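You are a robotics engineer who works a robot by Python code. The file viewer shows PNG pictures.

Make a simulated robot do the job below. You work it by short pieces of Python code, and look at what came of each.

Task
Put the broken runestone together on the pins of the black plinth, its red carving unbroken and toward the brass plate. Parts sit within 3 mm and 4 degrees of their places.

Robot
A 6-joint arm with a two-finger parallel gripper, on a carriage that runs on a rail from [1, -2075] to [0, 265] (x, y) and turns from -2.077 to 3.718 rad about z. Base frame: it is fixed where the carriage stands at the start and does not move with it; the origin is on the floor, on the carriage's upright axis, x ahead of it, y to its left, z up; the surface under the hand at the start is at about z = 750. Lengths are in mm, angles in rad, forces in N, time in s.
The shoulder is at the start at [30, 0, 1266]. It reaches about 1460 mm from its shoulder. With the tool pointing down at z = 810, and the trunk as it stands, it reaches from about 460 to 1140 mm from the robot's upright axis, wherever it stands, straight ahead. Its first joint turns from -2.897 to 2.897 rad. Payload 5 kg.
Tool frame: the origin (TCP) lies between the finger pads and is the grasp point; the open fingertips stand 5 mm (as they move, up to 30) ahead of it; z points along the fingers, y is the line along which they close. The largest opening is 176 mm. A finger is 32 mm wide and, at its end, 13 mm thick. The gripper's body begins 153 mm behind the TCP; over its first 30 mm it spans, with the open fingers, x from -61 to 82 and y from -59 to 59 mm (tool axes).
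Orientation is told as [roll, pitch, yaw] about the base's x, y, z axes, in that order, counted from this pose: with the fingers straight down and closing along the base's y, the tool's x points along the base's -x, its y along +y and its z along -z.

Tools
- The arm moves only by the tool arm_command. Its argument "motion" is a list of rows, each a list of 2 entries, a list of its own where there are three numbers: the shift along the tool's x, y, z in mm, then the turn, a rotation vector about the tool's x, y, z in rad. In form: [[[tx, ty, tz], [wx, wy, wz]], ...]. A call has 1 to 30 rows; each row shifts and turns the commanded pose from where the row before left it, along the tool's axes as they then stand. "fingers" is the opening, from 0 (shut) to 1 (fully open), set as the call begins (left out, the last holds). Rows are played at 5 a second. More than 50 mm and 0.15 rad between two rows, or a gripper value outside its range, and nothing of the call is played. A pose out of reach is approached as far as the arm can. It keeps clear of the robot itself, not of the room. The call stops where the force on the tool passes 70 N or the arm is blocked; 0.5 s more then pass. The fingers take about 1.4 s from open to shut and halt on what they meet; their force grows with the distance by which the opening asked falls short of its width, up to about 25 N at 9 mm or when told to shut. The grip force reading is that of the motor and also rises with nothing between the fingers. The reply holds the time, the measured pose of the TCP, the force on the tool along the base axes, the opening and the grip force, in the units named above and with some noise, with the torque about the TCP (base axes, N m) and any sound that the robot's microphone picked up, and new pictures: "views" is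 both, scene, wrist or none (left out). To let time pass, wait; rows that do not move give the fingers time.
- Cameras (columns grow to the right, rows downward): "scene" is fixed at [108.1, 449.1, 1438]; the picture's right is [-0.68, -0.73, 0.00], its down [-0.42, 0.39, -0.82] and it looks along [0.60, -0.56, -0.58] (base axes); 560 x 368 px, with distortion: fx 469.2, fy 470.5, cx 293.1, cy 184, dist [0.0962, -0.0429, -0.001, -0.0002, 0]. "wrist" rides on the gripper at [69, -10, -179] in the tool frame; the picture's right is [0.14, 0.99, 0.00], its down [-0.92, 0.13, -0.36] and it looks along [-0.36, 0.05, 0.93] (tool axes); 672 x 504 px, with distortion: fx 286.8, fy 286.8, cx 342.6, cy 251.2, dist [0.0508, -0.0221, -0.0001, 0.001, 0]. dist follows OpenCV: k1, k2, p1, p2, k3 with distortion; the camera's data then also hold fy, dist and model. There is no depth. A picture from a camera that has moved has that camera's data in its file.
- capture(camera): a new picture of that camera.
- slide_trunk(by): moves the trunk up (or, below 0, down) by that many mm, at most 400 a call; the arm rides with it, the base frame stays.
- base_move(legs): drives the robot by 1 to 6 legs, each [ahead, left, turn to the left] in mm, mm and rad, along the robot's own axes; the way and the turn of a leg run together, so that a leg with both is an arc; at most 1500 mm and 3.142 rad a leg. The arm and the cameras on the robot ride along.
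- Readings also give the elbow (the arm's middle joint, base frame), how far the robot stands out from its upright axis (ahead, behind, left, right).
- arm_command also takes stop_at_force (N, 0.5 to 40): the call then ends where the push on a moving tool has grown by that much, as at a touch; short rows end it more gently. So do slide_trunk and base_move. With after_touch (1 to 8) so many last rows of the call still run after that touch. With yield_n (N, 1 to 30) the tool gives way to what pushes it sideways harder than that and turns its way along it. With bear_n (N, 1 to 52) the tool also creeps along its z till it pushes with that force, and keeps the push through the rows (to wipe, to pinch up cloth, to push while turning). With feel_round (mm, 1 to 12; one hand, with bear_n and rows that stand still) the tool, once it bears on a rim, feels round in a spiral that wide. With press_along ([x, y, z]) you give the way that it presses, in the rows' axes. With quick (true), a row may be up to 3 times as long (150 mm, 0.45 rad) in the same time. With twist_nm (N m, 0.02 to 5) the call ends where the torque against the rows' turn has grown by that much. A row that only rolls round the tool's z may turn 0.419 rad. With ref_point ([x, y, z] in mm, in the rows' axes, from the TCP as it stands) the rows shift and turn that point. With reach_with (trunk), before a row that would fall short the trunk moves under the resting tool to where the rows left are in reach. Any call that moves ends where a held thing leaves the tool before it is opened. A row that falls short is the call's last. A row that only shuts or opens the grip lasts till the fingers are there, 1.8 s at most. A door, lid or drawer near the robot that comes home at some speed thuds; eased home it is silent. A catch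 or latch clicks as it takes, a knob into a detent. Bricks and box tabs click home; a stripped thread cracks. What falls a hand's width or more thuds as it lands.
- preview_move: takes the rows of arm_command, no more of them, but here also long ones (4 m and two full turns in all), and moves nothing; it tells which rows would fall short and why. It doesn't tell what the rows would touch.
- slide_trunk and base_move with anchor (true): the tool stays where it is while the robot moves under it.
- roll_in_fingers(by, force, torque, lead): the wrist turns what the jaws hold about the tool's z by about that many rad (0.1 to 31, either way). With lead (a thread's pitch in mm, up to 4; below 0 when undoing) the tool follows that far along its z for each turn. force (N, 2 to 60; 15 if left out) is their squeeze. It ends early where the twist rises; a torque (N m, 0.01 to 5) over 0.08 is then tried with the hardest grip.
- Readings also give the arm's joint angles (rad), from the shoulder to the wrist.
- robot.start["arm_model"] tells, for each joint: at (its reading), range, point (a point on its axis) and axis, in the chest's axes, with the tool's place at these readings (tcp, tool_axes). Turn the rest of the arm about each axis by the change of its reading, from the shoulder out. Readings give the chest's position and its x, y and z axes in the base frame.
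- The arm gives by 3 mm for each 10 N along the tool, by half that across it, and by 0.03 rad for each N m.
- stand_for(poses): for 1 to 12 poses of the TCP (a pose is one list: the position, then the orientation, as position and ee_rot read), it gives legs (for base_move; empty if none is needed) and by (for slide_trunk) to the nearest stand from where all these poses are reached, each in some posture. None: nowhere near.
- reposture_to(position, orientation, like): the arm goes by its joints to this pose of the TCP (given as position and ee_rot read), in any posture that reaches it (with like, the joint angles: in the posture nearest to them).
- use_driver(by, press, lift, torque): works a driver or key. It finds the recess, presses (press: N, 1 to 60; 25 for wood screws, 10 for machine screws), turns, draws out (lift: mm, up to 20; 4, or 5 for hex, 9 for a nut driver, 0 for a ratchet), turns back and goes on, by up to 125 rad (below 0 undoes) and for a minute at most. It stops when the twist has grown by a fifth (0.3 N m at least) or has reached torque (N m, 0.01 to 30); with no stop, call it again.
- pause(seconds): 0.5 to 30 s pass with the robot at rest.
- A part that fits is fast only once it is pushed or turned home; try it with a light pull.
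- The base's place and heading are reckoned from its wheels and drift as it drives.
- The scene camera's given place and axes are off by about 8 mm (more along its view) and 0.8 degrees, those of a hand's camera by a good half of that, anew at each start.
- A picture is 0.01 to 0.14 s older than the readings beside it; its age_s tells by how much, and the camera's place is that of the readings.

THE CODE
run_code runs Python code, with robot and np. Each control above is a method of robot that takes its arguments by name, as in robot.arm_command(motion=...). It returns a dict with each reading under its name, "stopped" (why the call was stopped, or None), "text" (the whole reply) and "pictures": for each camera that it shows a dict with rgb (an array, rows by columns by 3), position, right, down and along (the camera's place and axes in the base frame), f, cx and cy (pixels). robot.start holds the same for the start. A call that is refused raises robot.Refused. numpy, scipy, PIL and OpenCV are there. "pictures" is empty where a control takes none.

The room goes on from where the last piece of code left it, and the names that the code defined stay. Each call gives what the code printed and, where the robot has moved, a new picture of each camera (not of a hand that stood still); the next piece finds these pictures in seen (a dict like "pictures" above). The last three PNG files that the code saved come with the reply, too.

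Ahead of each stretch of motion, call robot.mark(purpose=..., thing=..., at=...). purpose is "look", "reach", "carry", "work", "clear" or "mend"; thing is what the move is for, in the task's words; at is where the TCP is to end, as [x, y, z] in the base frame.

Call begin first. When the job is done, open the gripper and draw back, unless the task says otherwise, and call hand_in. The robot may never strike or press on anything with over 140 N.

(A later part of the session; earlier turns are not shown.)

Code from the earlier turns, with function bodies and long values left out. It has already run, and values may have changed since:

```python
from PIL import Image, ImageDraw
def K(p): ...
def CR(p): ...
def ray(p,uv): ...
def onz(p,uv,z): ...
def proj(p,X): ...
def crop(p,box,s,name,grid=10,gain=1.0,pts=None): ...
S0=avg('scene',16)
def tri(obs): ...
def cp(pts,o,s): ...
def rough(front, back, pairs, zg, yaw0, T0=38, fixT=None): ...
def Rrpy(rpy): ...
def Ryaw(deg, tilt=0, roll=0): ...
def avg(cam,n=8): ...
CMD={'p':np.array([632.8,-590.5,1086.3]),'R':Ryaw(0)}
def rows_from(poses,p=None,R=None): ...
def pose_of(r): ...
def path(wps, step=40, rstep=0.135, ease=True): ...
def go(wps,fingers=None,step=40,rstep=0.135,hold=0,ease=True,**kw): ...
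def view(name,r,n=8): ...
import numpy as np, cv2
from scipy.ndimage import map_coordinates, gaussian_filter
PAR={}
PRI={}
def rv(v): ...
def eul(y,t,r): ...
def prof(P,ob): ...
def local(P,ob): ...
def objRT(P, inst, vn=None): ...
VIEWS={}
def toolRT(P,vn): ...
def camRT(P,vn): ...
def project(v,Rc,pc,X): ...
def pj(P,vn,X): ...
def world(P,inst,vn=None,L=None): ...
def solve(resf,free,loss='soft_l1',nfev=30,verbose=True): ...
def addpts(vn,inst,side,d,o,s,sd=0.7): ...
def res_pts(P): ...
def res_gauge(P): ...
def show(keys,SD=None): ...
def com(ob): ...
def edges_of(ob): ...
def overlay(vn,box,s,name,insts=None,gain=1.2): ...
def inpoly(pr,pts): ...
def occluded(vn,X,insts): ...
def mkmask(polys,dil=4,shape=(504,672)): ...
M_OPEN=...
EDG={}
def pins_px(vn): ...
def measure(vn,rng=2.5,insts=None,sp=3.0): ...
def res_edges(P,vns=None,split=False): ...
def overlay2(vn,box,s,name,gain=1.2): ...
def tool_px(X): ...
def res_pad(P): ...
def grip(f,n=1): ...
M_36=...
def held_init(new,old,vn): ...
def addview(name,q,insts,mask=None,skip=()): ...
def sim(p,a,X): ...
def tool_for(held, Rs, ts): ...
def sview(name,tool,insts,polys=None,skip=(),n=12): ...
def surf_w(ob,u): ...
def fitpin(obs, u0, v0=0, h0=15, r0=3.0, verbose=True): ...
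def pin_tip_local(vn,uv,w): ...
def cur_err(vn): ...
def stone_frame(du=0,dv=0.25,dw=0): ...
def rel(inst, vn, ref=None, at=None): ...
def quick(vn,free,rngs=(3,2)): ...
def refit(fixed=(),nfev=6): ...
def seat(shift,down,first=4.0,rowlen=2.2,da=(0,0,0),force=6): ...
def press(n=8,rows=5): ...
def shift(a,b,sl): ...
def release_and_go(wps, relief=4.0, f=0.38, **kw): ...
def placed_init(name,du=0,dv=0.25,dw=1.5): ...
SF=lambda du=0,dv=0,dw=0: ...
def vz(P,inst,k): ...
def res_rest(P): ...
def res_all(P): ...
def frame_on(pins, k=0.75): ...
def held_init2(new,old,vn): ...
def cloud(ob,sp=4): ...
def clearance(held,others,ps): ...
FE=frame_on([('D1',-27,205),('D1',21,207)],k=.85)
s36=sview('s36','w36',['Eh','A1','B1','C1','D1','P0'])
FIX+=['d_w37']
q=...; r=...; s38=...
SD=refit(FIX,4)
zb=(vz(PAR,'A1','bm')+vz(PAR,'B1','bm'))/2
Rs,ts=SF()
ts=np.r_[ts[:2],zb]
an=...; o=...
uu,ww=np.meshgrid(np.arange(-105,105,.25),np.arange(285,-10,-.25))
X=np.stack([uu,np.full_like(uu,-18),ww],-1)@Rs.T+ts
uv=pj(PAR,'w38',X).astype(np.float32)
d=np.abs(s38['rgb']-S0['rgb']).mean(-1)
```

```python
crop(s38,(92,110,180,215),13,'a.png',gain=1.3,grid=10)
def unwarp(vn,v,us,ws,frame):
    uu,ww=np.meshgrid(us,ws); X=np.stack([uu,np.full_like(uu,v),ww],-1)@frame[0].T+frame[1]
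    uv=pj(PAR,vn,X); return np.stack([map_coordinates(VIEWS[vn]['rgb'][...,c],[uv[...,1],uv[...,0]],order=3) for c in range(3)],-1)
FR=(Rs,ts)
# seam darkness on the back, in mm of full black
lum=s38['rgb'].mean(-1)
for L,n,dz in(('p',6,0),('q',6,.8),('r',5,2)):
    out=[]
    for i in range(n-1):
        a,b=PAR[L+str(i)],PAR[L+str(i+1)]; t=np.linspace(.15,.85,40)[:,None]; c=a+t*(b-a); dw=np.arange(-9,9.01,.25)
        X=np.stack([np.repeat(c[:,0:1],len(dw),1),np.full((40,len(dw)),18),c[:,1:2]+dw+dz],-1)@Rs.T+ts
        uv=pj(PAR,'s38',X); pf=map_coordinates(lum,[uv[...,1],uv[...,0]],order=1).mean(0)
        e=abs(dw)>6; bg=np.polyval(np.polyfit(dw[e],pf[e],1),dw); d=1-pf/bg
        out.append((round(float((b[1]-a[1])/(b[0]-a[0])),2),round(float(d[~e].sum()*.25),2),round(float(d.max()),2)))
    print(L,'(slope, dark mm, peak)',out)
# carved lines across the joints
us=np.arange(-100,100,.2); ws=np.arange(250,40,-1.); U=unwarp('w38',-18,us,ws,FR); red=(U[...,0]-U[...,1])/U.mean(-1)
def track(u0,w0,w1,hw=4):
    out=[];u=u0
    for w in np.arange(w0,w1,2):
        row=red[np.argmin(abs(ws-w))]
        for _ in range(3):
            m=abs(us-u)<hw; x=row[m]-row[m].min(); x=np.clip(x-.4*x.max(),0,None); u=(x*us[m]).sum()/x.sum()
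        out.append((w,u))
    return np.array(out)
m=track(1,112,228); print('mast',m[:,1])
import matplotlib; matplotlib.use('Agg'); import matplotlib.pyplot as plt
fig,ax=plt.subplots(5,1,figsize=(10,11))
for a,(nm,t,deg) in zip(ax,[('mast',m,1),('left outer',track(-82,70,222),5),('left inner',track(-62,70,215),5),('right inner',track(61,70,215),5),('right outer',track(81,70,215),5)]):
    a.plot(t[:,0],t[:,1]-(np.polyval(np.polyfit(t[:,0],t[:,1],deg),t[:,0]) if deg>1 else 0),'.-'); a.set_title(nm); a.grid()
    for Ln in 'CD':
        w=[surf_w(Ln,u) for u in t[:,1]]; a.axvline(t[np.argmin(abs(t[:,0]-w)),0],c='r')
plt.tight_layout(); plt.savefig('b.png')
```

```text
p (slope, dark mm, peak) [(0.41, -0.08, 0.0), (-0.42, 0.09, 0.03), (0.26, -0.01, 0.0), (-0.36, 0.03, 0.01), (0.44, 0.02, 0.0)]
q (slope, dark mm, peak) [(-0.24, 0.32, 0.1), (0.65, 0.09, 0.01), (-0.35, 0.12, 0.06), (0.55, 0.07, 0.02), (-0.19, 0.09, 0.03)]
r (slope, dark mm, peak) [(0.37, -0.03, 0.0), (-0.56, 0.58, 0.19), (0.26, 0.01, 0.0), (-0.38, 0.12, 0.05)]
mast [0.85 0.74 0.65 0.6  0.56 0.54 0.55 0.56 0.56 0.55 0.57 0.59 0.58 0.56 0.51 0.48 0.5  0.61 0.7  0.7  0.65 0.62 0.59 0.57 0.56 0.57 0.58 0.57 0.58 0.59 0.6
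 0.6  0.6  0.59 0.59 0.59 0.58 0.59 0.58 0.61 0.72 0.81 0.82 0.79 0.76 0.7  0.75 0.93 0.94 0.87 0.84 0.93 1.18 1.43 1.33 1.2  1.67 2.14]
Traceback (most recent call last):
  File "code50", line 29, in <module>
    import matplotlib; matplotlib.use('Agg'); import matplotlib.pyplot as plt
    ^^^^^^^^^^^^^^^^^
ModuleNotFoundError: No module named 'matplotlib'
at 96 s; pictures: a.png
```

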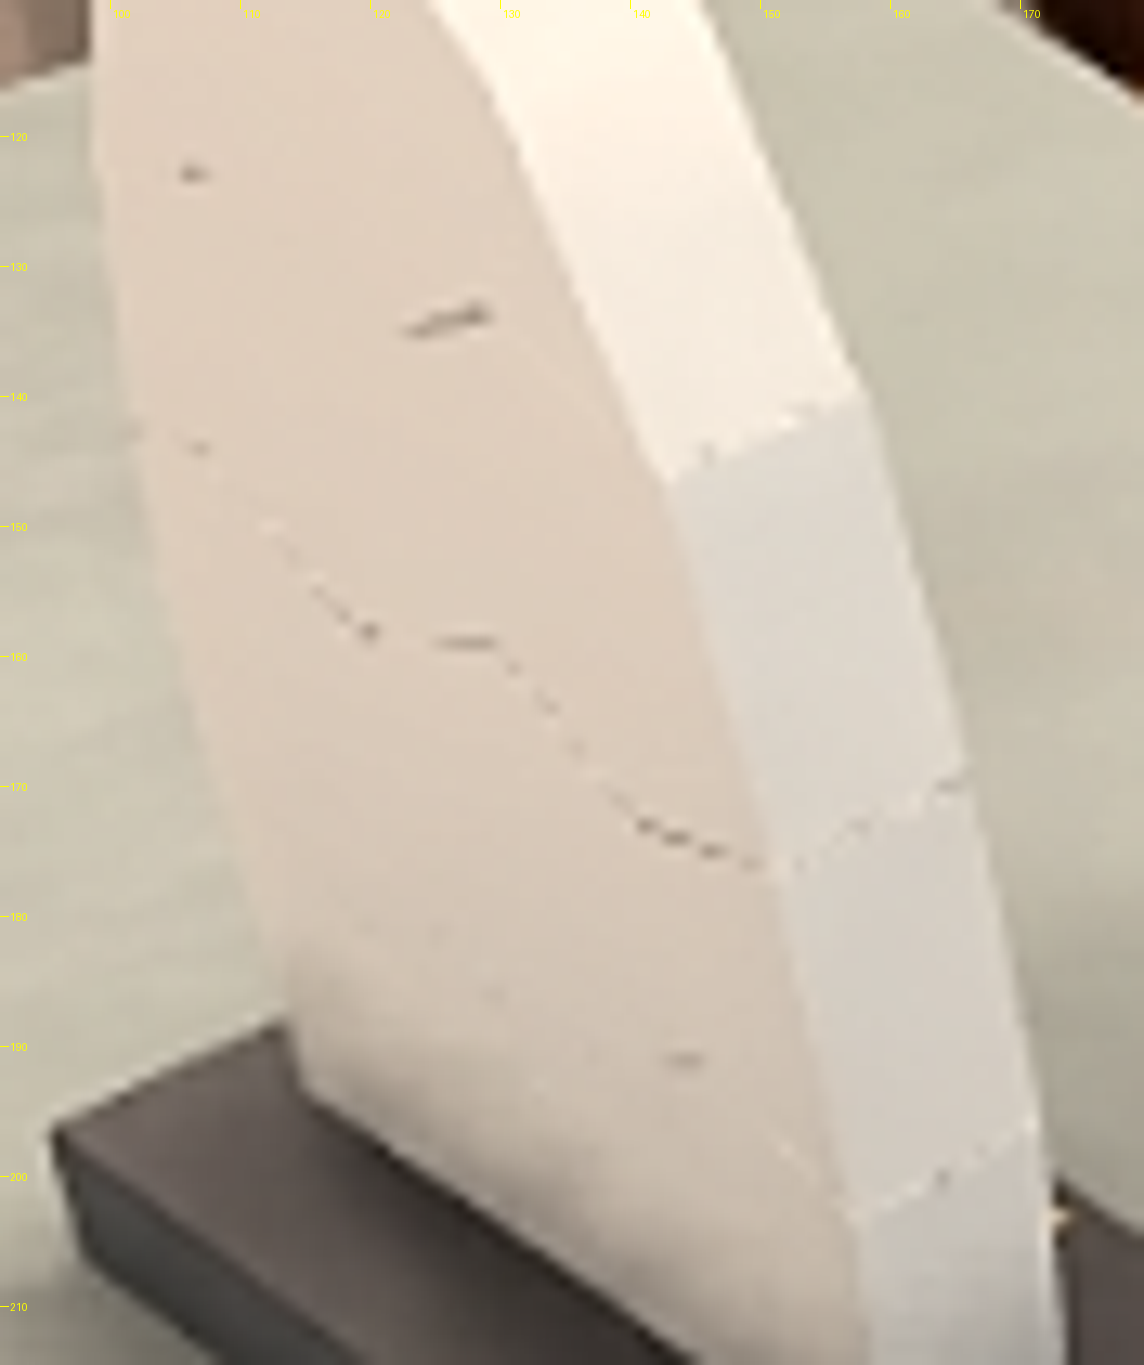

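Request:
hand_in()

```text
Handed in.
```

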